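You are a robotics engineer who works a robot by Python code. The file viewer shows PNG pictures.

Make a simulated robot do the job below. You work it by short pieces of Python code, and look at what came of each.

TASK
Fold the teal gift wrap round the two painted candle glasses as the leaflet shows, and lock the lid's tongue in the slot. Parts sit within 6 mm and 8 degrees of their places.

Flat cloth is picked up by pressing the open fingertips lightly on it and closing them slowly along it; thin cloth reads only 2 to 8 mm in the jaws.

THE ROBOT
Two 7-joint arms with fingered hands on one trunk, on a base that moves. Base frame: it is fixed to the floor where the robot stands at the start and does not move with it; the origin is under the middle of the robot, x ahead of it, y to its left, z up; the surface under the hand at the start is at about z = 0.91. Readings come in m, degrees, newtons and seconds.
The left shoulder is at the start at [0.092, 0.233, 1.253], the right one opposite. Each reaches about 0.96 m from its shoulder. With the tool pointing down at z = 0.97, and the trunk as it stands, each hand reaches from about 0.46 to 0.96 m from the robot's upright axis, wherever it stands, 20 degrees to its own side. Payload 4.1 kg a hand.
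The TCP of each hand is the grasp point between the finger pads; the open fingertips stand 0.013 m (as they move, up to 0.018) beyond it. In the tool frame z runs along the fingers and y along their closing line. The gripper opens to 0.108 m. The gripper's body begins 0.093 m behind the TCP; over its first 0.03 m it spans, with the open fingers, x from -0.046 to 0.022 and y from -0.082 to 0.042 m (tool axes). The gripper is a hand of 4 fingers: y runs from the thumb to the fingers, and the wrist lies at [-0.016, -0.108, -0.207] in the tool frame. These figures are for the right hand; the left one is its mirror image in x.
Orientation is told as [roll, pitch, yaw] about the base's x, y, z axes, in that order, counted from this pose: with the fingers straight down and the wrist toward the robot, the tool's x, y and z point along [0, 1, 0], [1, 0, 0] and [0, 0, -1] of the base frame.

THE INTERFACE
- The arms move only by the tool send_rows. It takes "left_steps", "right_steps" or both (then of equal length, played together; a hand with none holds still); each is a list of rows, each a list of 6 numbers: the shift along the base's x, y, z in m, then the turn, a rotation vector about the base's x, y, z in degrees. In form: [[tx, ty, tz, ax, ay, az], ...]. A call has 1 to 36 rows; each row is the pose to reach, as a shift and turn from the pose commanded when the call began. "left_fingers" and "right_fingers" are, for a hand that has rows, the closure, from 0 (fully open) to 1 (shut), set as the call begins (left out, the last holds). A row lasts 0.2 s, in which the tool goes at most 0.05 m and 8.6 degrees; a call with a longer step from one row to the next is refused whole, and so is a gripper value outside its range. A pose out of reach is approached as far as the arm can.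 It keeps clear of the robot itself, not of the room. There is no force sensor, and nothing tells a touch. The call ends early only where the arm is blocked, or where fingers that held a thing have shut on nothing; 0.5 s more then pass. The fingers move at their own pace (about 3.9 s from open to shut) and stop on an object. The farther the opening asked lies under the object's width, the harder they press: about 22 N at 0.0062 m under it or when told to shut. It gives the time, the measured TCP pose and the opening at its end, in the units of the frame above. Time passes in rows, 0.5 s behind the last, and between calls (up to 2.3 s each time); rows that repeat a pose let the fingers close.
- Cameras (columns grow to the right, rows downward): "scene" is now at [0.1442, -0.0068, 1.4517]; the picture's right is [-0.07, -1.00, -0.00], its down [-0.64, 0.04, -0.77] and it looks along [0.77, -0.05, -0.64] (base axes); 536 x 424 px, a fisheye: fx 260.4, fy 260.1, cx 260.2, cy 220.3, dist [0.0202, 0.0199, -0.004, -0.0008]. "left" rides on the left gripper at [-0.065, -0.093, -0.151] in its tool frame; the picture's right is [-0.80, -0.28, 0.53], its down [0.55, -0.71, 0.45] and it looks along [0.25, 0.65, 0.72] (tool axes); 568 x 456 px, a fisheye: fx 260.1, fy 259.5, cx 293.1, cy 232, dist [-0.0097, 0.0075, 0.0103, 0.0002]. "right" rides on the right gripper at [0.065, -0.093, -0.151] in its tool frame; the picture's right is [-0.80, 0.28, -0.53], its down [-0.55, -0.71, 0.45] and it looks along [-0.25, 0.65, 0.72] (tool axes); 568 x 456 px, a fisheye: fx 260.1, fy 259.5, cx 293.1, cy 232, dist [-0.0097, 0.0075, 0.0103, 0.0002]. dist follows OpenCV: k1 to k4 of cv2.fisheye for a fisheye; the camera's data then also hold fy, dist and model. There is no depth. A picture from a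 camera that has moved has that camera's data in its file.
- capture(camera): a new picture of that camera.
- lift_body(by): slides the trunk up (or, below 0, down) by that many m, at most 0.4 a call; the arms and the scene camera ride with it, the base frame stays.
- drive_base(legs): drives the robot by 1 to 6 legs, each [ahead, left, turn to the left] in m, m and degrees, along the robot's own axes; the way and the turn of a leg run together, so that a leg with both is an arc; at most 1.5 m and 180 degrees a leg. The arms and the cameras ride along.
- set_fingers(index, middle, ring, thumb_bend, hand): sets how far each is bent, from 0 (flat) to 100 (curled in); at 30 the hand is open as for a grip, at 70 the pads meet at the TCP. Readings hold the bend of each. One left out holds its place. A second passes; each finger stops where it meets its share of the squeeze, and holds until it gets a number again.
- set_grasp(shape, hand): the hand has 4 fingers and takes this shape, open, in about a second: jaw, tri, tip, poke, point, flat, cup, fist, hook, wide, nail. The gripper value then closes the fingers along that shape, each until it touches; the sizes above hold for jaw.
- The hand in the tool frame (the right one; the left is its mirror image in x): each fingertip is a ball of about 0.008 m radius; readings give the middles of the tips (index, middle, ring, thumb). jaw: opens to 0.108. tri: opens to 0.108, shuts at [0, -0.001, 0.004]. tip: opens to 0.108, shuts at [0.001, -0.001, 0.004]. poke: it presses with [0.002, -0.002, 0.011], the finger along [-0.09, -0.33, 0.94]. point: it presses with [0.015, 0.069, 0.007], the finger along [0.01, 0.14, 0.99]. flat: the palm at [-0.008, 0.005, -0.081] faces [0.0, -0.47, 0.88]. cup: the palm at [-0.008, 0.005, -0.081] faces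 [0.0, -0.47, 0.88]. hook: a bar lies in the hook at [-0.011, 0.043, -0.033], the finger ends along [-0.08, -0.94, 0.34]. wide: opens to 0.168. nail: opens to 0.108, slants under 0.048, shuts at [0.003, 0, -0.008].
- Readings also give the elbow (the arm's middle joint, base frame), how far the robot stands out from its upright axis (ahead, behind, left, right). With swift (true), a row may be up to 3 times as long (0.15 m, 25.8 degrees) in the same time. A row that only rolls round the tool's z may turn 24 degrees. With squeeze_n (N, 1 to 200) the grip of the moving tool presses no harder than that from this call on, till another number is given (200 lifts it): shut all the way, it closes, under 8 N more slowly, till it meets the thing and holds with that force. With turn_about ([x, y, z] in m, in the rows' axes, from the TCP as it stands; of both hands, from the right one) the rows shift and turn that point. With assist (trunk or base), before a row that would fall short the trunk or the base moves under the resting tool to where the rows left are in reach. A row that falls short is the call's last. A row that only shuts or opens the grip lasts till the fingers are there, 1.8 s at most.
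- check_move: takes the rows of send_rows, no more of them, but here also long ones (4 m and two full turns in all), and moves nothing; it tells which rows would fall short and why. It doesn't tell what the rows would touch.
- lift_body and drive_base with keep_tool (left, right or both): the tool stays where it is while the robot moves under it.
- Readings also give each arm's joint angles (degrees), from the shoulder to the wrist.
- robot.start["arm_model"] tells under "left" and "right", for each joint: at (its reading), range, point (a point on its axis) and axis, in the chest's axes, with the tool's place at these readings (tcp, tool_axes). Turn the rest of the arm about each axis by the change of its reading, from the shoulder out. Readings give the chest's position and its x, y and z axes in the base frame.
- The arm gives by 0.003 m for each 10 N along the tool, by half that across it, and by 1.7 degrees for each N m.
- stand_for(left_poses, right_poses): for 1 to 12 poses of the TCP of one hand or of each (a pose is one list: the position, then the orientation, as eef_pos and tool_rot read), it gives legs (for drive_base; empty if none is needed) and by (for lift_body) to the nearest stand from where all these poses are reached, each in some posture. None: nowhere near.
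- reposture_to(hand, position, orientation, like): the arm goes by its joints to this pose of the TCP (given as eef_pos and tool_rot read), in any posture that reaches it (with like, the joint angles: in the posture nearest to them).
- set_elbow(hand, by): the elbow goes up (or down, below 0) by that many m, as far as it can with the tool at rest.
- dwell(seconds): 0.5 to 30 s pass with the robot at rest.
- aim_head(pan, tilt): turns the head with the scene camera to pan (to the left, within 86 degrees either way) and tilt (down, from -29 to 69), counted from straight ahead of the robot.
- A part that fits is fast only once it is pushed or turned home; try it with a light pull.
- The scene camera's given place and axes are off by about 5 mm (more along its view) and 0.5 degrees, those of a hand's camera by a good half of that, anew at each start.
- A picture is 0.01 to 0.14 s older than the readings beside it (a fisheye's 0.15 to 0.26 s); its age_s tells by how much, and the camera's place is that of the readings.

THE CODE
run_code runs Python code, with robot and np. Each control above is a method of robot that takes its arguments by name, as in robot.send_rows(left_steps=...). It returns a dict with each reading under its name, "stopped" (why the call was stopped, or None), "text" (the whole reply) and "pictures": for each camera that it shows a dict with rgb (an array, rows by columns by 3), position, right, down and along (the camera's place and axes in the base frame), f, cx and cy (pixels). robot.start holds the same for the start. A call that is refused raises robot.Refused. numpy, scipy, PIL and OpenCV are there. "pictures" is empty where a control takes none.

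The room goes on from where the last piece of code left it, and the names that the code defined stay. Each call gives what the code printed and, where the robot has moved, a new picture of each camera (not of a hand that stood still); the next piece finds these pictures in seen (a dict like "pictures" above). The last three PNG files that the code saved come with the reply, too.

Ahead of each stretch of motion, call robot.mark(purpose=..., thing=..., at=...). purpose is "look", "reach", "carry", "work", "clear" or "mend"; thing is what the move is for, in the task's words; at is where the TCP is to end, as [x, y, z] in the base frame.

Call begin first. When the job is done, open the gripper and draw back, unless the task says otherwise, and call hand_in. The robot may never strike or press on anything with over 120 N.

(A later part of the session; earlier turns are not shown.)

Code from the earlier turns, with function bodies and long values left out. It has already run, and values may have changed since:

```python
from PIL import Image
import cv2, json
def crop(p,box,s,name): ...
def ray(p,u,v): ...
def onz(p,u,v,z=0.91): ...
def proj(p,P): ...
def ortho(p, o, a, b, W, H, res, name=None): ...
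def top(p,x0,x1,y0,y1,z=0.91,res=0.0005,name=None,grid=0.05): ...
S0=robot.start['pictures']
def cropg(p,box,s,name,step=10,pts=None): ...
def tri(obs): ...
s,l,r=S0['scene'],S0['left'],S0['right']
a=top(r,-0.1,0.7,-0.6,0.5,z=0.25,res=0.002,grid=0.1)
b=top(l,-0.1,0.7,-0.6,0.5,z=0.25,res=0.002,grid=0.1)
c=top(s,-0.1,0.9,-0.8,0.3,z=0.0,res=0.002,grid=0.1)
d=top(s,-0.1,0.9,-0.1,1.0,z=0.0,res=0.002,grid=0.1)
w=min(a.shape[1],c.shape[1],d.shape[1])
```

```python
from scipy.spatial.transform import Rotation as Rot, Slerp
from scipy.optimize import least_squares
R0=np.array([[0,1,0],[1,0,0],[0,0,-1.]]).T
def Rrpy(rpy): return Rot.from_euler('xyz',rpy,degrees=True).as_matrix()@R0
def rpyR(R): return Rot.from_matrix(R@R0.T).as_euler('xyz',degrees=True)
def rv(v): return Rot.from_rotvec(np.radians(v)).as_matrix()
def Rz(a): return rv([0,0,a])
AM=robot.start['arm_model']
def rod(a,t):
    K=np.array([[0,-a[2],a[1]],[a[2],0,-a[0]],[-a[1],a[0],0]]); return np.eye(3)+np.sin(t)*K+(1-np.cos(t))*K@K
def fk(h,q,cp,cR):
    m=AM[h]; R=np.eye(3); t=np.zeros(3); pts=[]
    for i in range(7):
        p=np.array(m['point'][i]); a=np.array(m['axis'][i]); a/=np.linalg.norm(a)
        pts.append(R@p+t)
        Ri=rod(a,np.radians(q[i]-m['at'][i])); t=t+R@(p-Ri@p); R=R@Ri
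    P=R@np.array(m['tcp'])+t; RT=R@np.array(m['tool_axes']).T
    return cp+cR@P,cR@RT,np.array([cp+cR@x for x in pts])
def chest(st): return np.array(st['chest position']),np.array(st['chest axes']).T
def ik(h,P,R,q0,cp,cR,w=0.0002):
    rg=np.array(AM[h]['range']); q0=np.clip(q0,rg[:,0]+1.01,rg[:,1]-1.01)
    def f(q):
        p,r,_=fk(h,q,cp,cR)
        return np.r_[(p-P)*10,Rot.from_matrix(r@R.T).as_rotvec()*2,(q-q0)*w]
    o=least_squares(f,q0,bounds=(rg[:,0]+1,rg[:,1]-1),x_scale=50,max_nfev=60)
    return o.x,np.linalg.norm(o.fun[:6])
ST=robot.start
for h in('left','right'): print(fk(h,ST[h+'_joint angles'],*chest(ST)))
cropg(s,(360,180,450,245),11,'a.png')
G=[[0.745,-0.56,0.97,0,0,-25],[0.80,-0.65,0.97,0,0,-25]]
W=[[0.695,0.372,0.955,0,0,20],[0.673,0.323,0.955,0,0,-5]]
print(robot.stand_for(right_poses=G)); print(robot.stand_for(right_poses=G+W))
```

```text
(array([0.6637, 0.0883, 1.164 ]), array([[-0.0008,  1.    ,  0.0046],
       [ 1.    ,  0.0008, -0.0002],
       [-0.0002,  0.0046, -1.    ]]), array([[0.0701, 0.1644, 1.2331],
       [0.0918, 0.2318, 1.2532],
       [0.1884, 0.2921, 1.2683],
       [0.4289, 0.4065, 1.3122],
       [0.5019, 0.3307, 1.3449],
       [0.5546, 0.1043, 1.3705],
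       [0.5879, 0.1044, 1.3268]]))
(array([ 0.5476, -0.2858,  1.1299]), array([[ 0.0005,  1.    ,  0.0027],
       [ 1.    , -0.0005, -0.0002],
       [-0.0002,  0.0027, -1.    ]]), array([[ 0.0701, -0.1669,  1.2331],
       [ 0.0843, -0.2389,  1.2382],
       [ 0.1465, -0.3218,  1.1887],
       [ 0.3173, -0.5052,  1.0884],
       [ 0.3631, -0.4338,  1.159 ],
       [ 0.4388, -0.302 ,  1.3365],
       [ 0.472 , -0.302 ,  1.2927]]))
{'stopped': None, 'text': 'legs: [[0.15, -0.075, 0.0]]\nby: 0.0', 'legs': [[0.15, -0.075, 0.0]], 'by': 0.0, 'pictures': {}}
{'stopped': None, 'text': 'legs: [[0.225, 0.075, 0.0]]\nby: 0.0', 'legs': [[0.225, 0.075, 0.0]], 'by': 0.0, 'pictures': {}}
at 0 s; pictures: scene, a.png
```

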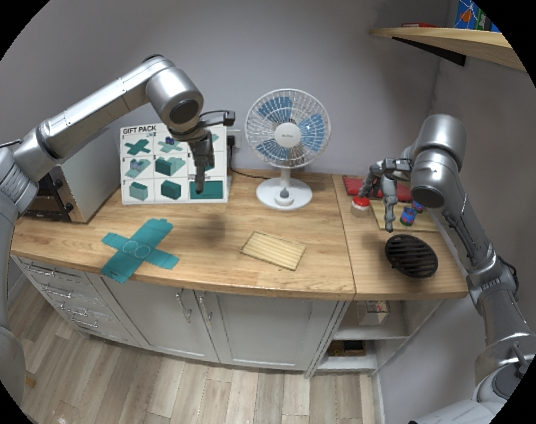

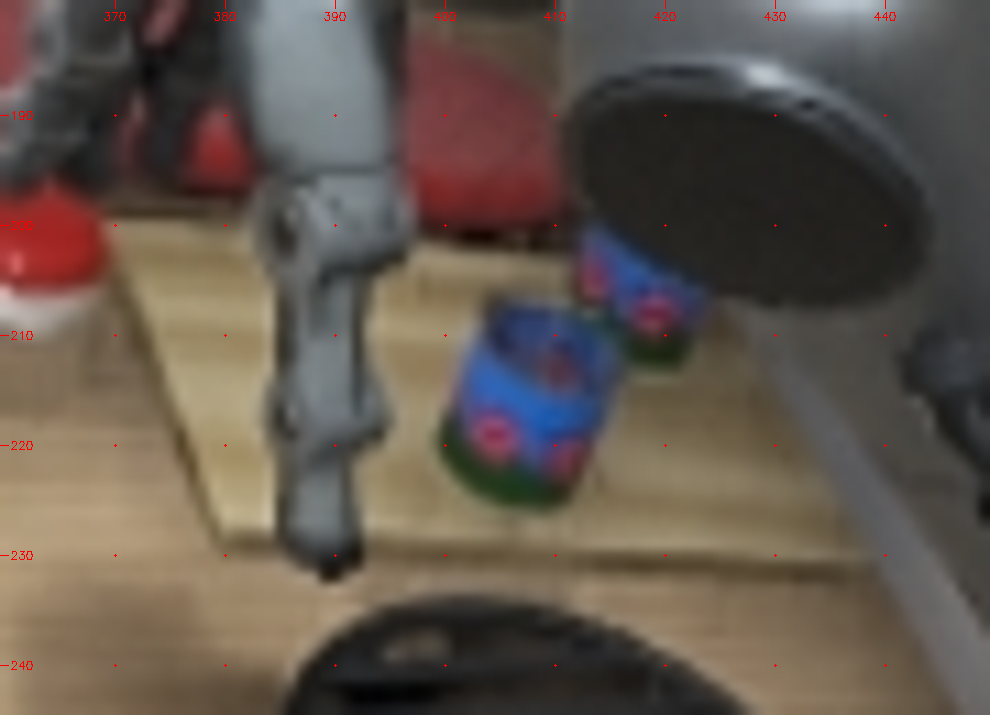

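```python
g1=onz(s,406,220,0.92); g2=onz(s,416.5,208,0.92); print(g1,g2,onz(s,409.5,211.3,0.98))
def chest_at(x,y,hd,dz=0):
    R=Rz(hd); return np.array([x,y,1.2328+dz])+R@np.array([0.009,-0.002,0]),R
for (x,y,hd) in [(0.19,0.0,-9.5),(0.195,0.04,-9.5),(0.20,0.08,-9.5),(0.18,0.0,0),(0.19,0.04,0),(0.19,0.07,0)]:
    cp,cR=chest_at(x,y,hd); print((x,y,hd),'d',round(0.522-0.986*x+0.165*y,3))
    for P,yaw in [(g1,-25),(g2,-25),([0.695,0.372],30),([0.673,0.323],0),([0.695,0.372],0),([0.673,0.323],-23)]:
        q,e=ik('right',np.array([P[0],P[1],0.96]),Rrpy([0,0,yaw]),np.array([70,50,-40,70,60,-90,60.]),cp,cR)
        print('  ',np.round(P[:2],3),yaw,q.round(0),round(e,4),fk('right',q,cp,cR)[2][3])
```

```text
[ 0.7518 -0.5673  0.92  ] [ 0.8187 -0.6569  0.92  ] [ 0.7261 -0.5431  0.98  ]
(0.19, 0.0, -9.5) d 0.335
   [ 0.752 -0.567] -25 [ 30.  72. -35. 110.  44. -68.  59.] 0.0001 [ 0.3144 -0.6147  1.1455]
   [ 0.819 -0.657] -25 [ 41.  67. -39.  84.  52. -61.  42.] 0.0001 [ 0.3727 -0.5979  1.1475]
   [0.695 0.372] 30 [ 94. -22. -84.  66.  50. -66.  78.] 0.0004 [ 0.5609 -0.0337  1.2016]
   [0.673 0.323] 0 [ 94. -22. -84.  73.  50. -89. 108.] 0.0003 [ 0.561  -0.0343  1.1997]
   [0.695 0.372] 0 [111. -22. -95.  69.  67. -67. 114.] 0.2621 [ 0.5462 -0.007   1.2785]
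   [0.673 0.323] -23 [113. -22. -93.  72.  76. -82. 133.] 0.2037 [ 0.5428 -0.0035  1.2876]
(0.195, 0.04, -9.5) d 0.336
   [ 0.752 -0.567] -25 [ 29.  75. -34. 105.  48. -64.  55.] 0.0001 [ 0.3073 -0.5798  1.1566]
   [ 0.819 -0.657] -25 [ 41.  67. -38.  78.  56. -58.  35.] 0.0001 [ 0.3776 -0.5592  1.1523]
   [0.695 0.372] 30 [ 78. -19. -75.  75.  35. -78.  71.] 0.0001 [ 0.5699 -0.0332  1.1291]
   [0.673 0.323] 0 [  76.  -20.  -76.   82.   32. -101.   99.] 0.0001 [ 0.5639 -0.0308  1.1175]
   [0.695 0.372] 0 [107. -22. -92.  70.  64. -76. 112.] 0.0023 [0.5573 0.0256 1.2581]
   [0.673 0.323] -23 [  97.  -22.  -85.   74.   59. -100.  129.] 0.0005 [0.5651 0.0103 1.2138]
(0.2, 0.08, -9.5) d 0.338
   [ 0.752 -0.567] -25 [ 28.  77. -33. 101.  52. -59.  50.] 0.0001 [ 0.3042 -0.5432  1.1666]
   [ 0.819 -0.657] -25 [ 43.  67. -37.  71.  60. -56.  27.] 0.0001 [ 0.3881 -0.5179  1.1558]
   [0.695 0.372] 30 [ 75. -13. -75.  86.  34. -82.  72.] 0.0001 [ 0.5883 -0.033   1.1155]
   [0.673 0.323] 0 [  76.  -13.  -79.   92.   34. -104.  103.] 0.0002 [ 0.5895 -0.0306  1.1208]
   [0.695 0.372] 0 [ 78. -21. -76.  77.  32. -98.  97.] 0.0001 [0.5669 0.0177 1.1248]
   [0.673 0.323] -23 [  79.  -20.  -77.   83.   40. -114.  121.] 0.0001 [0.5736 0.0104 1.1311]
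(0.18, 0.0, 0) d 0.345
   [ 0.752 -0.567] -25 [ 20.  93. -40. 113.  47. -52.  73.] 0.0002 [ 0.3243 -0.6189  1.2467]
   [ 0.819 -0.657] -25 [ 26.  80. -32.  89.  57. -55.  46.] 0.0001 [ 0.3718 -0.6046  1.1829]
   [0.695 0.372] 30 [ 78. -15. -73.  72.  35. -79.  72.] 0.0001 [ 0.5798 -0.0344  1.1307]
   [0.673 0.323] 0 [  76.  -16.  -74.   78.   32. -102.  100.] 0.0001 [ 0.5725 -0.0309  1.1188]
   [0.695 0.372] 0 [ 86. -22. -77.  61.  40. -91. 100.] 0.0002 [0.5528 0.0155 1.1632]
   [0.673 0.323] -23 [  82.  -22.  -74.   66.   40. -110.  119.] 0.0001 [0.5516 0.0095 1.1447]
(0.19, 0.04, 0) d 0.341
   [ 0.752 -0.567] -25 [ 25.  98. -51. 110.  50. -43.  72.] 0.0002 [ 0.3267 -0.5775  1.2818]
   [ 0.819 -0.657] -25 [ 25.  81. -32.  84.  61. -52.  40.] 0.0001 [ 0.3763 -0.5669  1.1888]
   [0.695 0.372] 30 [ 74.  -9. -73.  84.  33. -84.  74.] 0.0001 [ 0.6062 -0.0335  1.1152]
   [0.673 0.323] 0 [  72.  -11.  -74.   89.   30. -107.  102.] 0.0001 [ 0.5961 -0.0263  1.101 ]
   [0.695 0.372] 0 [  77.  -17.  -73.   74.   32. -100.   99.] 0.0001 [0.5796 0.0172 1.1253]
   [0.673 0.323] -23 [  80.  -15.  -77.   80.   43. -114.  125.] 0.0002 [0.5911 0.01   1.1419]
(0.19, 0.07, 0) d 0.346
   [ 0.752 -0.567] -25 [ 26.  99. -52. 106.  53. -39.  68.] 0.0002 [ 0.3256 -0.5471  1.2862]
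   [ 0.819 -0.657] -25 [ 27.  80. -31.  78.  65. -51.  33.] 0.0001 [ 0.3832 -0.5344  1.1845]
   [0.695 0.372] 30 [ 72.  -5. -73.  91.  32. -86.  74.] 0.0001 [ 0.6152 -0.0319  1.1062]
   [0.673 0.323] 0 [  71.   -6.  -75.   96.   31. -109.  103.] 0.0001 [ 0.6092 -0.0247  1.0995]
   [0.695 0.372] 0 [  74.  -13.  -73.   82.   31. -103.   99.] 0.0001 [0.5929 0.019  1.1131]
   [0.673 0.323] -23 [  82.   -9.  -79.   89.   48. -114.  130.] 0.0002 [0.6125 0.0111 1.1544]
at 0 s; pictures: none, as the robot has not moved
```

```python
print('fan hub',tri([(s,287.5,134),(l,386,47),(r,287,40)]))
print('leaflet top right',tri([(s,226,121),(l,244,92)]),'bottom right',tri([(s,227,203),(l,335,217),(r,162,95)]))
print('jar top',tri([(s,360.5,201),(l,534,104)]))
print('mw corner',onz(s,87,224))
CMD={}
def sync(st=None,hs=('left','right')):
    global ST
    if st is not None: ST={**ST,**st}
    for h in hs: CMD[h]=(np.array(ST[h+'_eef_pos']),Rrpy(ST[h+'_tool_rot']))
sync(robot.start)
def meas(h): return np.array(ST[h+'_eef_pos']),Rrpy(ST[h+'_tool_rot'])
def tips(h):
    P,R=meas(h); return P+np.array(ST[h+'_fingertips'])@R.T
def dense(h,wps,v,w,rnd):
    P=[CMD[h][0]]; R=[CMD[h][1]]
    for p,r in wps:
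        P.append(np.array(p,float) if p is not None else P[-1]); R.append(R[-1] if r is None else (Rrpy(r) if np.shape(r)==(3,) else np.array(r)))
    T=[0]
    for i in range(1,len(P)):
        vi=v[i-1] if np.ndim(v) else v
        T.append(T[-1]+max(np.linalg.norm(P[i]-P[i-1])/vi,np.degrees(Rot.from_matrix(R[i]@R[i-1].T).magnitude())/w,1e-3))
    return np.array(T),np.array(P),Slerp(T,Rot.from_matrix(R))
def plan(L=None,R=None,v=0.03,w=6,n=None,rnd=0.0,ease=True):
    D={h:dense(h,x,v[h] if isinstance(v,dict) else v,w,rnd) for h,x in(('left',L),('right',R)) if x is not None}
    N=max(n or 0,int(np.ceil(max(d[0][-1] for d in D.values())))+(2 if ease else 0),1)
    wt=np.ones(N)
    if ease and N>=4: wt[0]=wt[-1]=0.33; wt[1]=wt[-2]=0.67
    u=np.cumsum(wt)/wt.sum(); out={}
    for h,(T,P,sl) in D.items():
        o=[]
        for x in u:
            t=min(x*T[-1],T[-1]); k=min(rnd,t,T[-1]-t); ts=np.linspace(t-k,t+k,9)
            o.append((np.array([np.interp(ts,T,P[:,j]).mean() for j in range(3)]),sl(t).as_matrix()))
        out[h]=o
    return out
def rows(h,poses): return [list(map(float,np.r_[p-CMD[h][0],np.degrees(Rot.from_matrix(r@CMD[h][1].T).as_rotvec())])) for p,r in poses]
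def show(hs=('left','right')):
    for h in hs: print(h,ST[h+'_eef_pos'],ST[h+'_tool_rot'],'err',((meas(h)[0]-CMD[h][0])*1000).round(1),'w',ST[h+'_width'],ST[h+'_bend'],'q',ST[h+'_joint angles'],'elb',ST[h+'_elbow'])
    print('t',ST['time_s'],'base',ST['robot x, y, heading'],'out',ST['stands out'],'chest',ST['chest position'])
def run(pl,lf=None,rf=None,quiet=False,**kw):
    global ST
    N=len(next(iter(pl.values())))
    for i in range(0,N,36):
        a={h+'_steps':rows(h,pl[h][i:i+36]) for h in pl}
        if i==0:
            if lf is not None: a['left_fingers']=float(lf)
            if rf is not None: a['right_fingers']=float(rf)
        st=robot.send_rows(**a,**kw); ST={**ST,**st}
        if st['stopped']:
            print('STOPPED',st['stopped']); sync(hs=list(pl)); break
        for h in pl: CMD[h]=pl[h][min(i+36,N)-1]
    if not quiet: show(list(pl))
    return st
def go(L=None,R=None,lf=None,rf=None,v=0.03,w=6,n=None,rnd=0.0,ease=True,quiet=False,**kw): return run(plan(L,R,v,w,n,rnd,ease),lf,rf,quiet,**kw)
def chk(L=None,R=None,**k):
    pl=plan(L,R,**k); N=len(next(iter(pl.values()))); idx=np.unique(np.linspace(0,N-1,min(N,36)).round().astype(int))
    print(robot.check_move(**{h+'_steps':rows(h,[pl[h][i] for i in idx]) for h in pl})['text'])
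chk(L=[([0.46,0.48,1.06],[0,0,-30])],R=[([0.55,-0.36,1.08],[0,0,-20])])
```

```text
fan hub (array([ 0.8718, -0.1342,  1.1734]), [0.0038, 0.0023, 0.0016])
leaflet top right (array([0.6221, 0.0268, 1.2996]), [0.002, 0.002]) bottom right (array([0.9042, 0.0656, 0.9124]), [0.0056, 0.004, 0.0019])
jar top (array([ 0.8156, -0.3961,  0.9606]), [0.0008, 0.0008])
mw corner [0.8196 0.5922 0.91  ]
left hand would fall short: row 14, 15, 16, 17, 18 (row 14: joint 7 at its end (1 is at the shoulder); short by 0.028 m and 3.0 degrees; another posture of the arm reaches the last pose; with assist the robot looks for a place from which the rows are in reach)
left fingertips at the last pose, as now bent (base frame): [[0.507, 0.443, 1.058], [0.517, 0.459, 1.058], [0.526, 0.475, 1.062], [0.409, 0.518, 1.06]]
right fingertips at the last pose, as now bent (base frame): [[0.609, -0.371, 1.078], [0.603, -0.39, 1.078], [0.597, -0.407, 1.082], [0.489, -0.345, 1.08]]
at 0 s; pictures: scene
```

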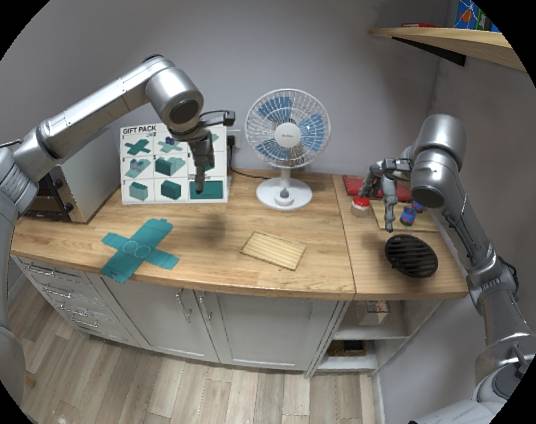

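```python
Lw=[([0.47,0.46,1.05],[0,0,-8])]; Rw=[([0.525,-0.2856,1.08],[0,0,-15])]
chk(L=Lw,R=Rw)
robot.mark(purpose='clear',thing='left hand aside, off the leaflet and the gift wrap',at=[0.47,0.46,1.05])
st=go(L=Lw,R=Rw,v=0.04)
print(st['text'])
```

```text
every row is in reach
left fingertips at the last pose, as now bent (base frame): [[0.527, 0.444, 1.048], [0.531, 0.463, 1.048], [0.533, 0.481, 1.052], [0.409, 0.477, 1.05]]
right fingertips at the last pose, as now bent (base frame): [[0.585, -0.292, 1.078], [0.581, -0.31, 1.078], [0.576, -0.328, 1.082], [0.463, -0.276, 1.08]]
left [0.4674, 0.4607, 1.0515] [0.2, 0.1, -8.0] err [-2.6  0.7  1.5] w 0.1076 [30.0, 30.0, 30.0, 30.0] q [46.5, 116.7, -63.6, 116.7, -80.2, 30.6, -170.9] elb [0.0685, 0.5939, 1.3865]
right [0.524, -0.2842, 1.0819] [0.0, 0.0, -14.9] err [-1.   1.4  1.9] w 0.108 [30.0, 30.0, 30.0, 30.0] q [38.0, 57.6, -23.1, 144.2, 47.7, -115.2, 77.1] elb [0.2883, -0.5306, 1.0985]
t 3.9 base [-0.0035, -0.0004, -0.0] out [0.603, 0.289, 0.666, 0.609] chest [0.004, 0.0021, 1.2327]
time_s: 3.9
left_eef_pos: [0.4674, 0.4607, 1.0515]
left_tool_rot: [0.2, 0.1, -8.0]
left_width: 0.1076
left_shape: jaw
left_bend: [30.0, 30.0, 30.0, 30.0]
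left_fingertips: [[-0.0079, 0.0607, 0.0041], [0.0109, 0.062, 0.0038], [0.028, 0.0627, -0.0001], [0.0071, -0.0609, 0.0021]]
left_joint angles: [46.5, 116.7, -63.6, 116.7, -80.2, 30.6, -170.9]
left_elbow: [0.0685, 0.5939, 1.3865]
right_eef_pos: [0.524, -0.2842, 1.0819]
right_tool_rot: [0.0, 0.0, -14.9]
right_width: 0.108
right_shape: jaw
right_bend: [30.0, 30.0, 30.0, 30.0]
right_fingertips: [[0.0097, 0.06, 0.0037], [-0.0102, 0.0623, 0.0031], [-0.028, 0.0625, -0.0001], [-0.0065, -0.0611, 0.0019]]
right_joint angles: [38.0, 57.6, -23.1, 144.2, 47.7, -115.2, 77.1]
right_elbow: [0.2883, -0.5306, 1.0985]
left joints allow a turn about the tool's z of: [0.0, -350.0]
right joints allow a turn about the tool's z of: [0.0, -260.0]
trunk travel left (down, up): [-0.74, 0.2]
robot x, y, heading: [-0.0035, -0.0004, -0.0]
stands out: [0.603, 0.289, 0.666, 0.609]
chest position: [0.004, 0.0021, 1.2327]
chest axes: [[1.0, 0.0, -0.0028], [0.0, 1.0, -0.0007], [0.0028, 0.0007, 1.0]]
head pan, tilt: [-3.9, 39.4]
at 4 s; pictures: scene, right, left
```

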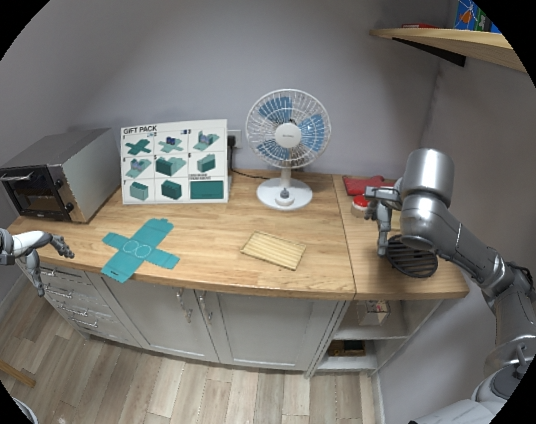

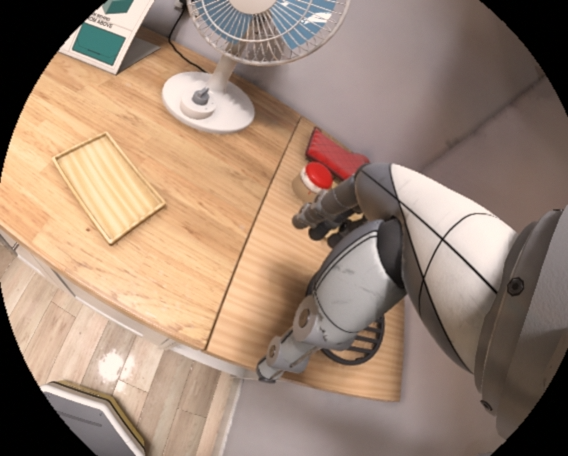

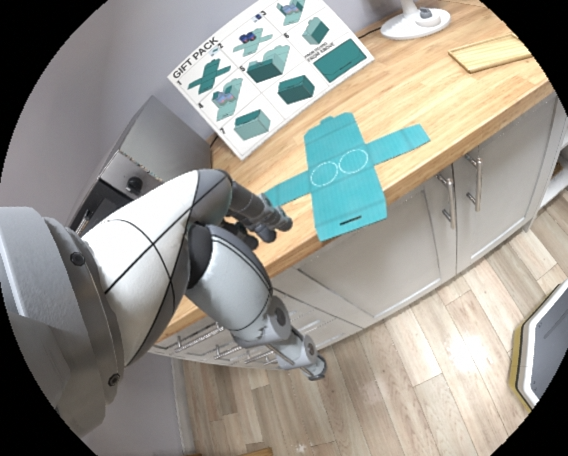

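```python
S1=dict(seen)
print('stool leg',onz(S1['scene'],32,384,0.0))
robot.mark(purpose='reach',thing='painted candle glasses',at=[0.725,-0.145,1.08])
st=robot.drive_base(legs=[[0.20,0.14,0]]); print(st['stopped']); sync(st); show()
```

```text
stool leg [0.3842 1.4086 0.    ]
None
left [0.6682, 0.6019, 1.0518] [0.2, 0.1, -8.1] err [0. 0. 0.] w 0.1076 [30.0, 30.0, 30.0, 30.0] q [46.5, 116.8, -63.7, 116.7, -80.1, 30.6, -170.9] elb [0.2705, 0.7321, 1.3842]
right [0.7236, -0.1421, 1.0815] [0.0, 0.0, -14.9] err [0. 0. 0.] w 0.108 [30.0, 30.0, 30.0, 30.0] q [38.1, 57.6, -23.1, 144.2, 47.8, -115.3, 77.1] elb [0.4936, -0.3883, 1.0977]
t 6.3 base [0.1979, 0.1417, -0.4] out [0.602, 0.289, 0.666, 0.61] chest [0.2049, 0.142, 1.2318]
at 6 s; pictures: scene, right, left
```

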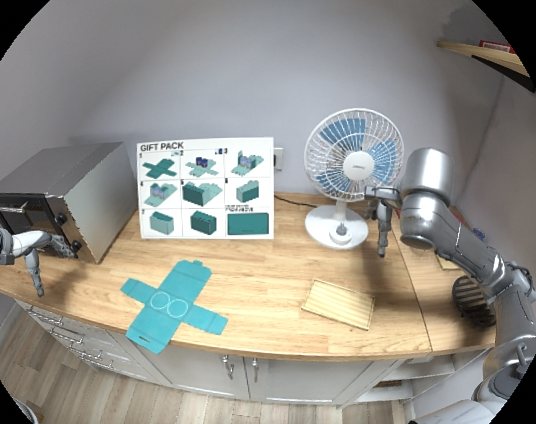

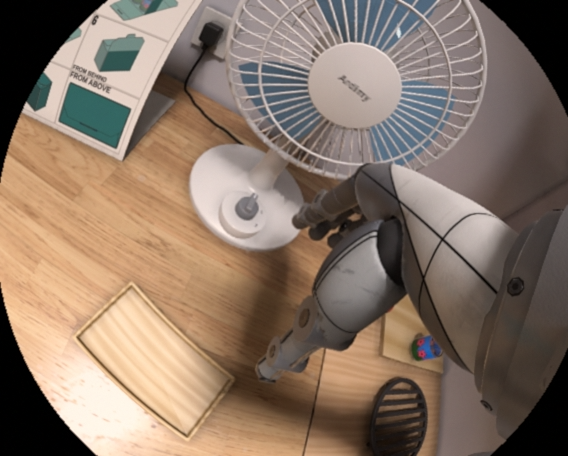

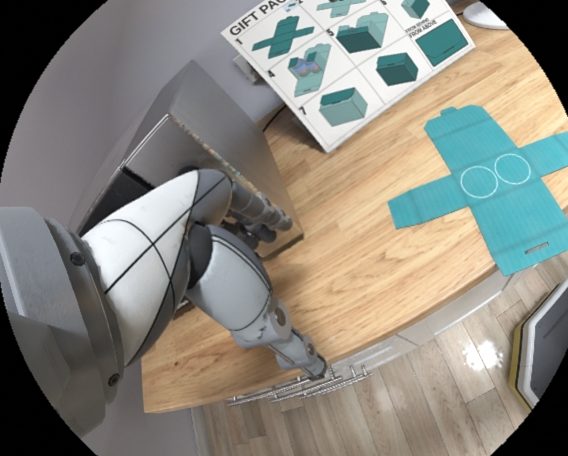

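```python
def cap(c,n=4):
    ps=[robot.capture(camera=c)['pictures'][c] for _ in range(n)]
    p=dict(ps[-1]); p['rgb']=np.mean([q['rgb'] for q in ps],0).round().astype(np.uint8); return p
def caps(n=4,cs=('scene','left','right')): return {c:cap(c,n) for c in cs}
S2=caps()
crop(S2['scene'],(132,132,280,244),8,'a.png')
im=Image.fromarray(S2['left']['rgb']).crop((200,-80,490,170)); im=im.resize((im.width*5,im.height*5),Image.LANCZOS).rotate(-35,Image.BICUBIC); im.crop((100,350,1400,1150)).save('b.png')
top(S2['left'],0.52,0.86,0.18,0.53,z=0.91,res=0.0003,name='c.png')
```

```text
at 6 s; pictures: a.png, b.png, c.png
```

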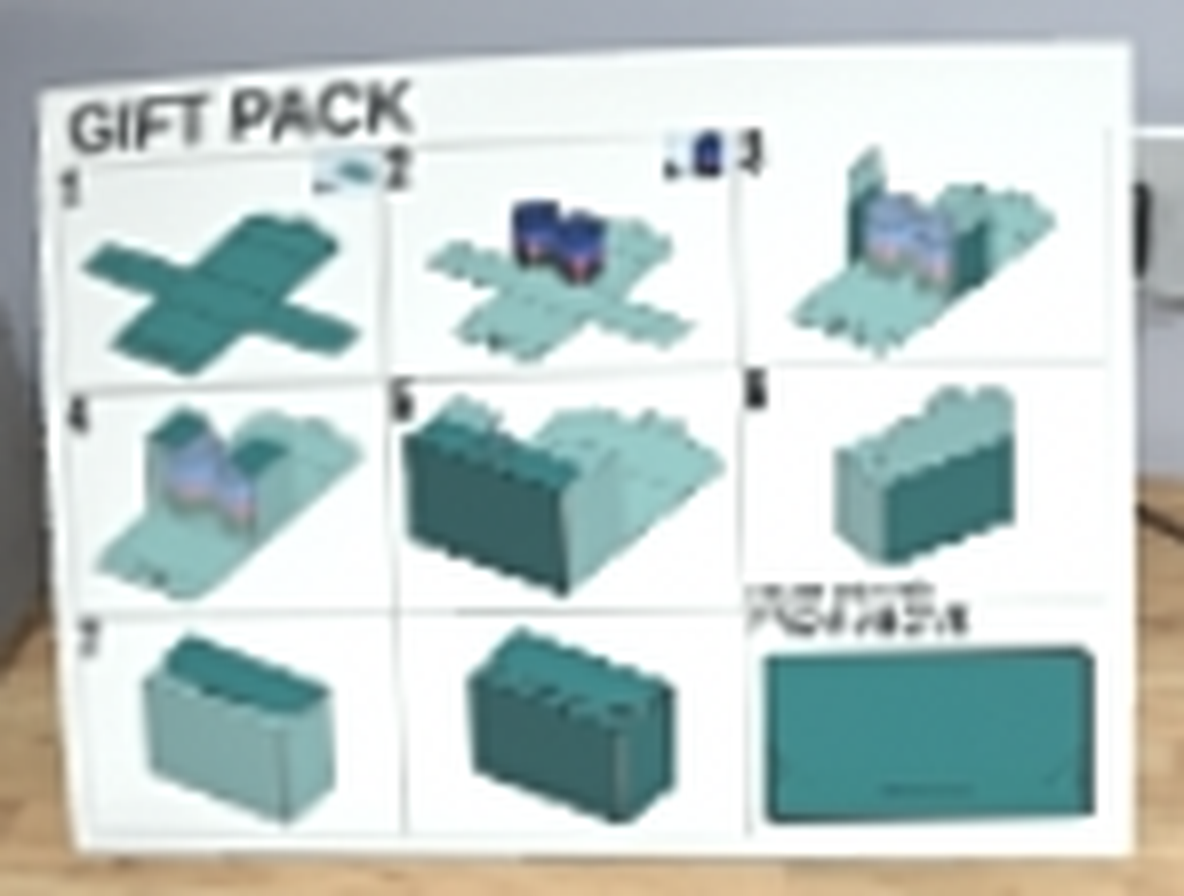

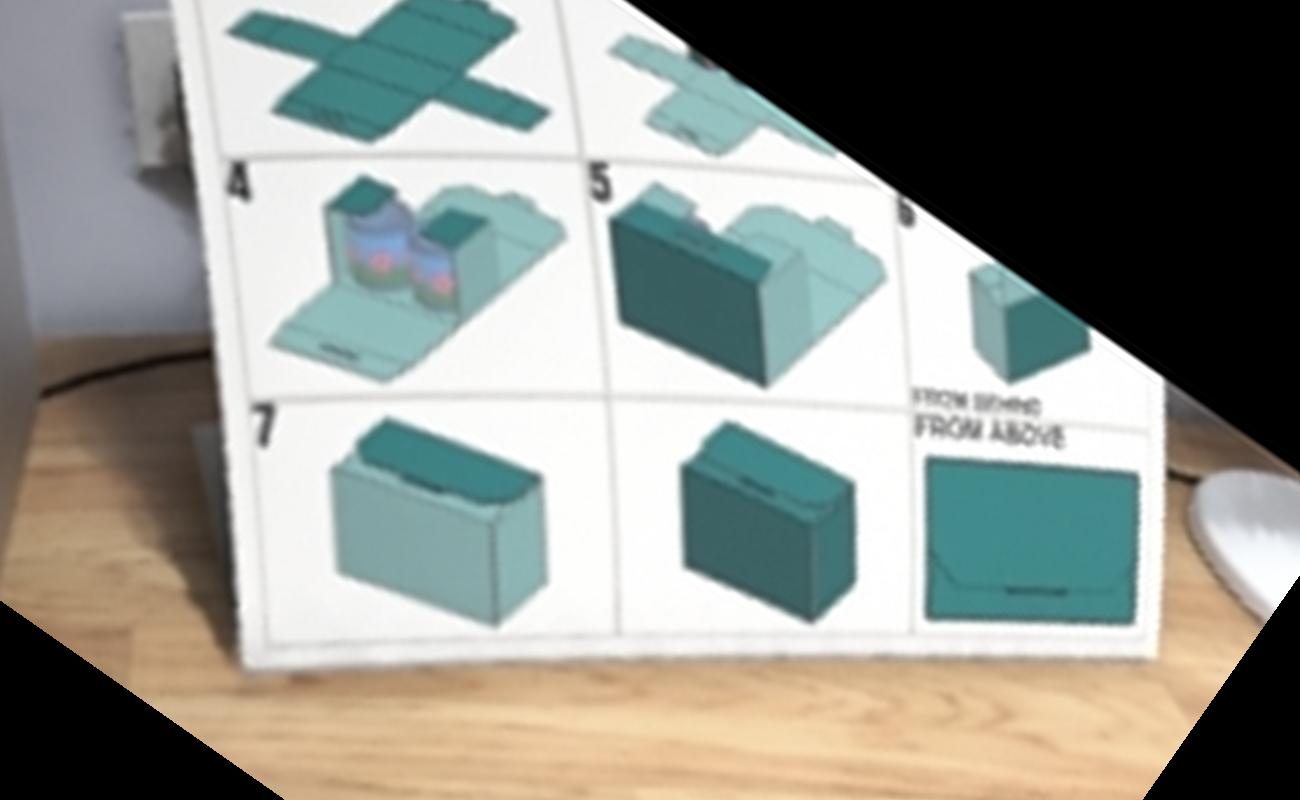

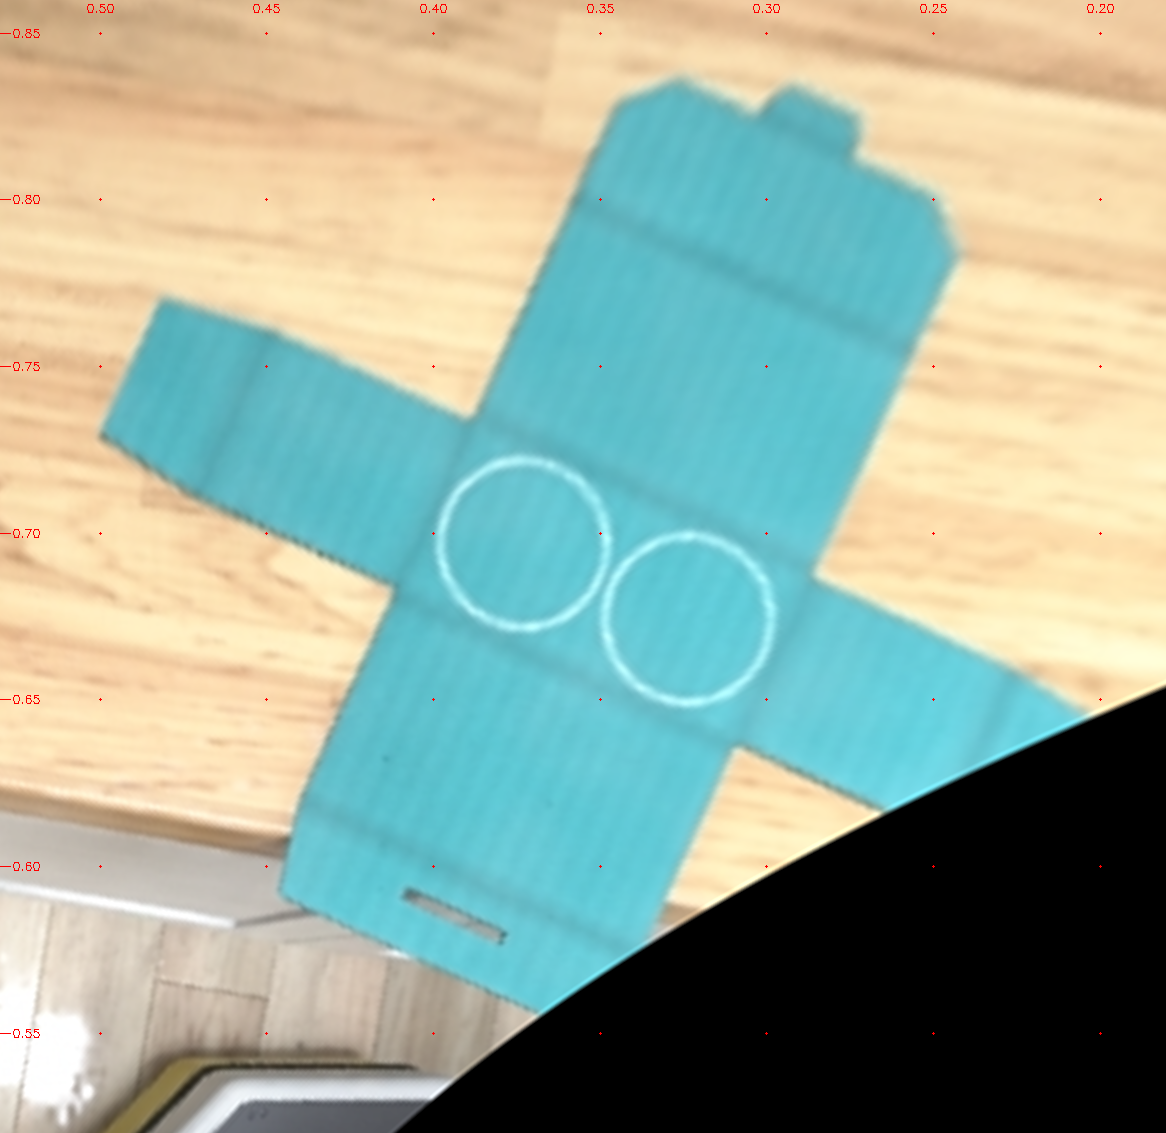

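```python
cropg(S2['right'],(375,280,465,385),9,'a.png')
WO=np.array([0.6857,0.348,0.91]); WY=-24.4
def WR(): return Rz(WY)
def W(a,b,z=0): return WO+WR()@np.array([a,b,z])
def toW(P): return (np.array(P)-WO)@WR()
def wtop(p,a0,a1,b0,b1,z=0,res=0.0003,name=None,grid=0.01):
    im=ortho(p,W(a1,b1,z),-WR()[:,1],-WR()[:,0],int((b1-b0)/res),int((a1-a0)/res),res).copy()
    for x in np.arange(np.ceil(a0/grid)*grid,a1,grid):
        r=int(round((a1-x)/res)); cv2.putText(im,'%d'%round(x*1000),(2,r+4),0,0.38,(255,0,0),1)
        for y in np.arange(np.ceil(b0/grid)*grid,b1,grid):
            c=int(round((b1-y)/res)); cv2.circle(im,(c,r),1,(255,0,0),-1)
    for y in np.arange(np.ceil(b0/grid)*grid,b1,grid):
        c=int(round((b1-y)/res)); cv2.putText(im,'%d'%round(y*1000),(c-12,12),0,0.35,(255,0,0),1)
    if name: Image.fromarray(im).save(name)
    return im
wtop(S2['left'],-0.14,0.175,-0.165,0.165,res=0.00027,name='b.png')
cropg(S2['right'],(240,170,390,400),5,'c.png')
```

```text
at 6 s; pictures: a.png, b.png, c.png
```

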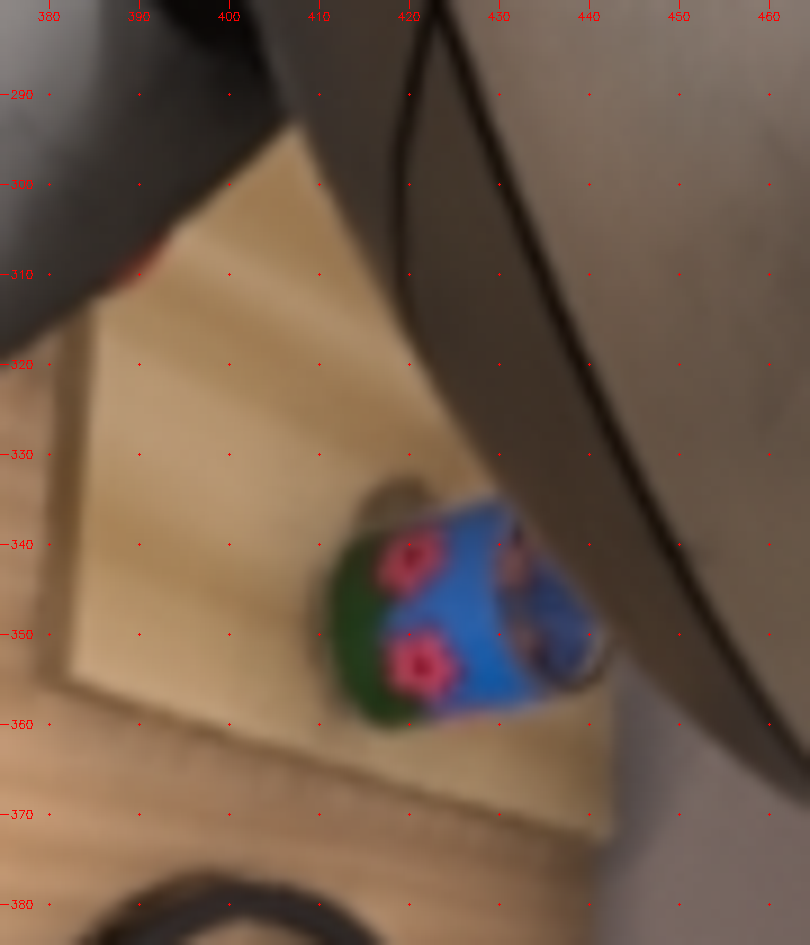

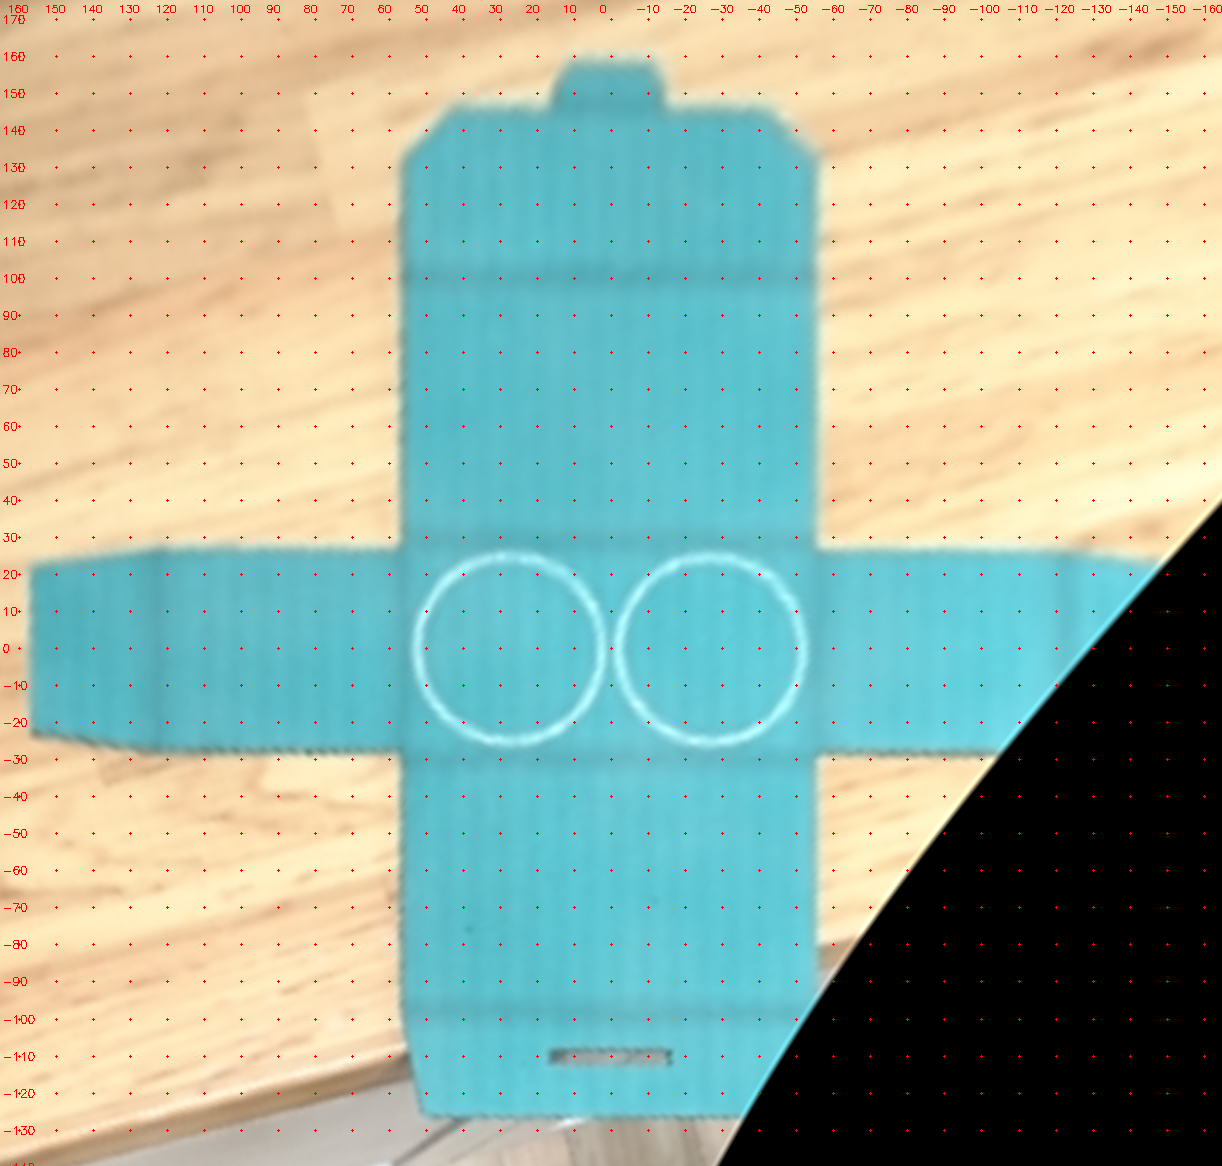

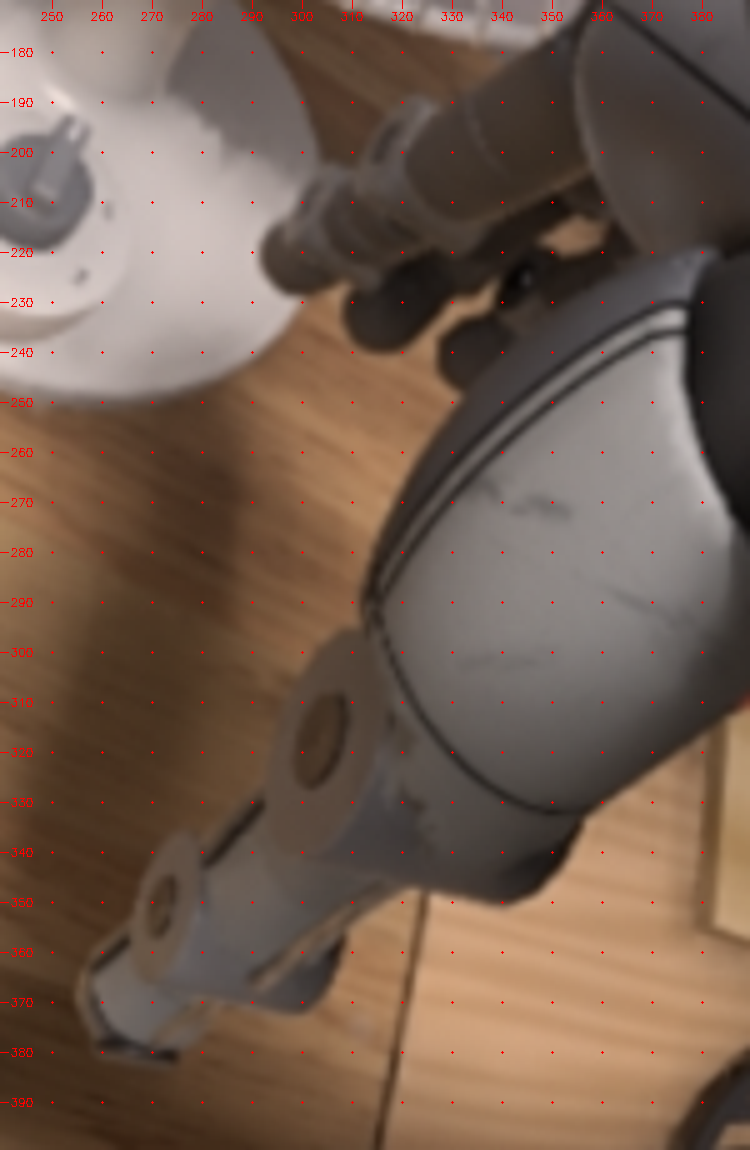

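```python
def circ(c,r,z,n=40): 
    t=np.linspace(0,2*np.pi,n,endpoint=False); return np.c_[c[0]+r*np.cos(t),c[1]+r*np.sin(t),np.full(n,z)]
r2=S2['right']
print('rim',tri([(s,409.7,211.5),(r2,436,345)]))
print('board corner',tri([(s,380,228),(r2,382,354.5)]), onz(r2,378.5,355.5,0.908))
c=[0.737,-0.553]
for n,p,b in(('a.png',r2,(395,320,455,375)),('b.png',s,(390,190,435,235))): cropg(p,b,14,n,pts=[circ(c,0.025,0.92),circ(c,0.025,0.982)])
```

```text
rim (array([ 0.7245, -0.5429,  0.9802]), [0.0001, 0.0001])
board corner (array([ 0.7121, -0.4369,  0.925 ]), [0.001, 0.001]) [ 0.7126 -0.4458  0.908 ]
at 6 s; pictures: a.png, b.png
```

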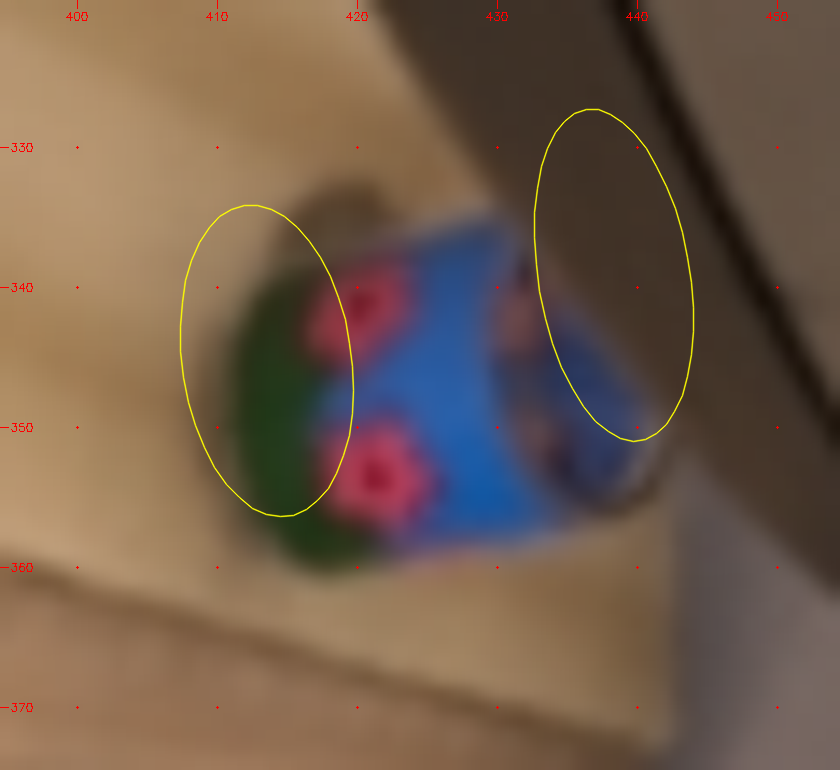

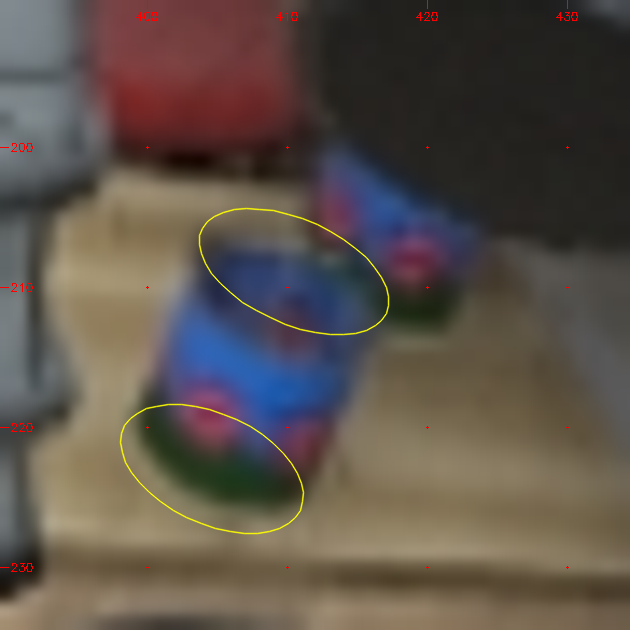

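```python
Rw=[([0.722,-0.543,1.03],[0,0,-30])]
chk(R=Rw)
robot.mark(purpose='reach',thing='first painted candle glass',at=[0.726,-0.546,0.965])
st=robot.set_grasp(shape='tri',hand='right'); ST={**ST,**st}
st=go(R=Rw,rf=0.15,v=0.04)
print(ST['right_fingertips'])
S3=caps()
c=[0.726,-0.546]
cropg(S3['right'],(220,170,420,400),5,'a.png',pts=[circ(c,0.025,0.925),circ(c,0.025,0.985)]+[[t] for t in tips('right')])
```

```text
every row is in reach
right fingertips at the last pose, as now bent (base frame): [[0.781, -0.567, 1.027], [0.772, -0.584, 1.027], [0.763, -0.599, 1.031], [0.667, -0.519, 1.028]]
right [0.7213, -0.5443, 1.03] [-0.1, 0.1, -30.2] err [-0.7 -1.3  0. ] w 0.0907 [36.0, 36.0, 95.0, 37.0] q [-3.3, 76.4, 12.8, 104.4, 55.0, -74.0, 41.1] elb [0.2874, -0.4738, 1.1476]
t 10.9 base [0.1978, 0.1416, -0.4] out [0.59, 0.289, 0.665, 0.746] chest [0.2037, 0.1409, 1.2317]
[[0.0093, 0.0538, 0.0041], [-0.0106, 0.0538, 0.0048], [-0.0271, -0.0078, -0.0605], [-0.0064, -0.0538, 0.0035]]
at 11 s; pictures: scene, right, a.png
```

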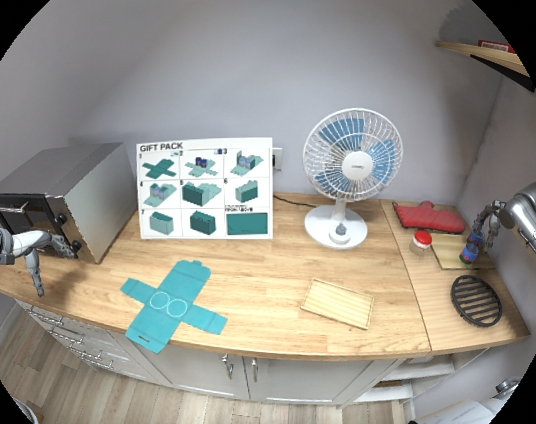

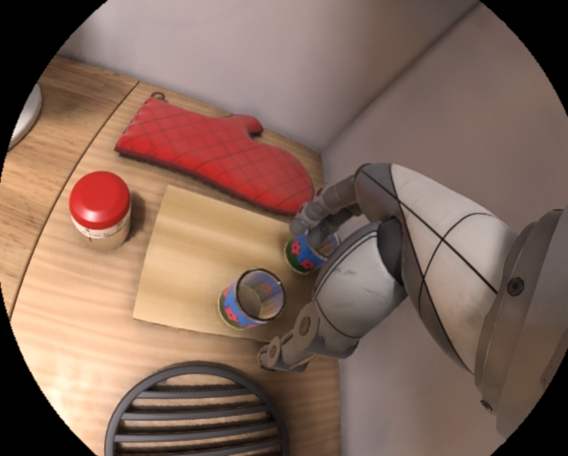

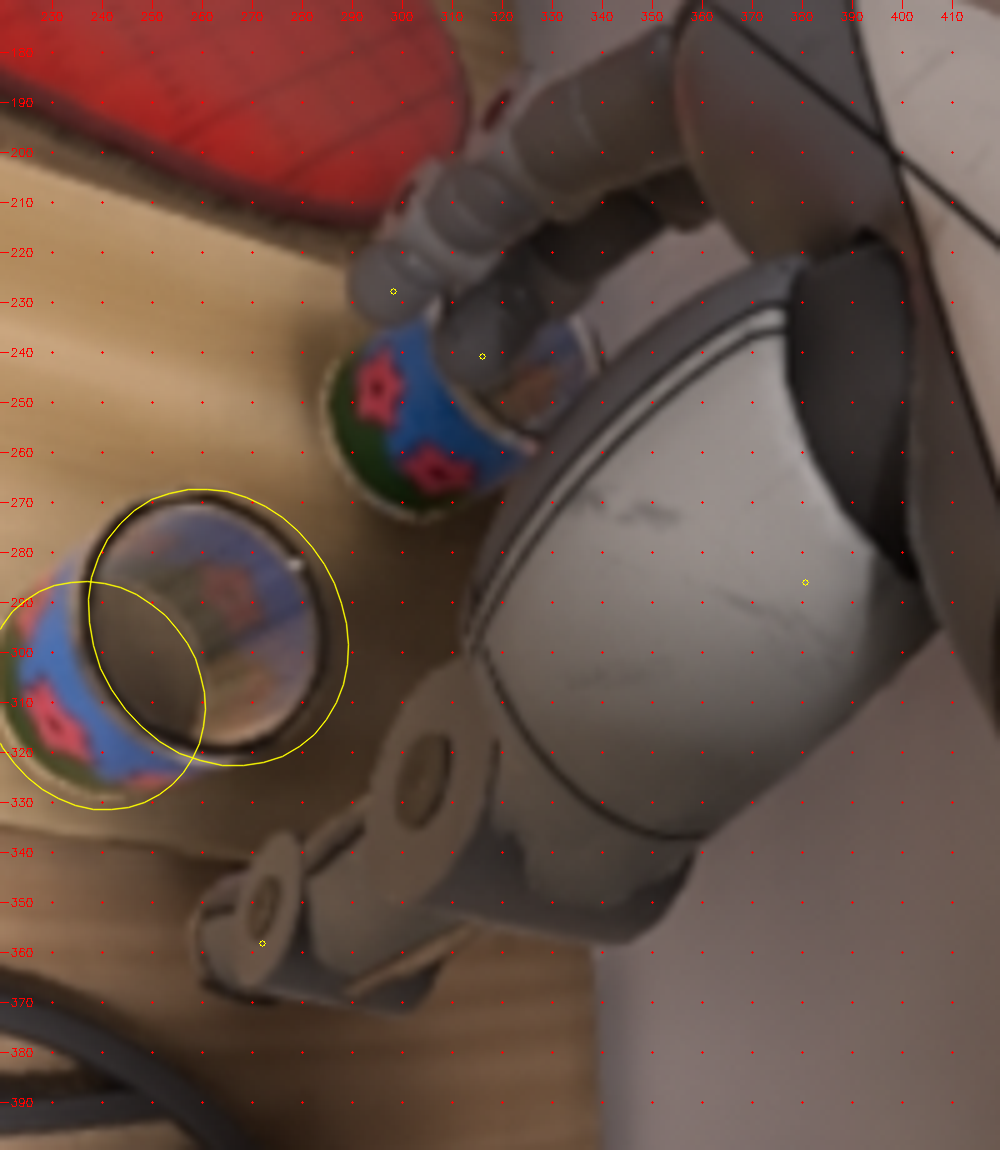

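```python
r3=S3['right']
def cdist(p,uvs,c,r,z):
    C=proj(p,circ(c,r,z,360)); out=[]
    for uv in uvs:
        X=onz(p,*uv,z); sg=np.sign(np.linalg.norm(X[:2]-c)-r)
        out.append(sg*np.min(np.linalg.norm(C-uv,axis=1)))
    return out
rim3=[(235.8,291),(241,276),(257,267.7),(273,274),(285,296),(281,311),(264,321.5),(246,314)]
bot3=[(219,306),(222,317),(230,325.5),(242,329.5)]
rim2=[(431,344),(432,350),(437,356.3),(442,352)]; bot2=[(409.7,349),(411,341),(412,356),(416,360.5)]
rimS=[(403.5,209),(408,206.7),(416,213.5)]
def f(x):
    c=x[:2]
    return np.r_[cdist(r3,rim3,c,x[2],x[4]),cdist(r3,bot3,c,x[2],x[3]),cdist(r2,rim2,c,x[2],x[4]),cdist(r2,bot2,c,x[2],x[3])]
o=least_squares(f,[0.726,-0.546,0.024,0.925,0.982],diff_step=1e-3,x_scale=0.01); print(o.x,o.fun.round(1))
b2=[(283.7,250),(286,241),(287,262),(294,270.5),(304,274),(313,271)]; t2=[(339,240),(336,233.5),(326,259.5),(315,254),(306,238)]
o2=least_squares(lambda x:np.r_[cdist(r3,b2,x,o.x[2],o.x[3]),cdist(r3,t2,x,o.x[2],o.x[4])],[0.79,-0.63],diff_step=1e-3); print(o2.x,o2.fun.round(1))
G1=o.x[:2];G2=o2.x; GR,GZ0,GZ1=o.x[2:]
pp=[circ(c,GR,z) for c in(G1,G2) for z in(GZ0,GZ1)]
cropg(r3,(205,210,350,345),7,'a.png',pts=pp)
cropg(S3['scene'],(440,195,520,280),10,'b.png',pts=pp+[[t] for t in tips('right')])
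top(r3,0.5,1.1,-0.85,-0.3,z=0.91,res=0.0007,name='c.png')
```

```text
[ 0.7272 -0.546   0.0243  0.9294  0.9799] [-0.2 -0.1  0.8  0.1 -0.3 -1.   0.3 -0.2 -0.6 -0.1  0.2  0.5 -0.1  0.4
  0.8  0.7  0.1 -0.3 -0.1  0.8]
[ 0.7908 -0.6335] [-0.3  1.7 -1.  -0.6 -0.2  1.3  0.4  0.4  0.5  1.1  1. ]
at 11 s; pictures: a.png, b.png, c.png
```

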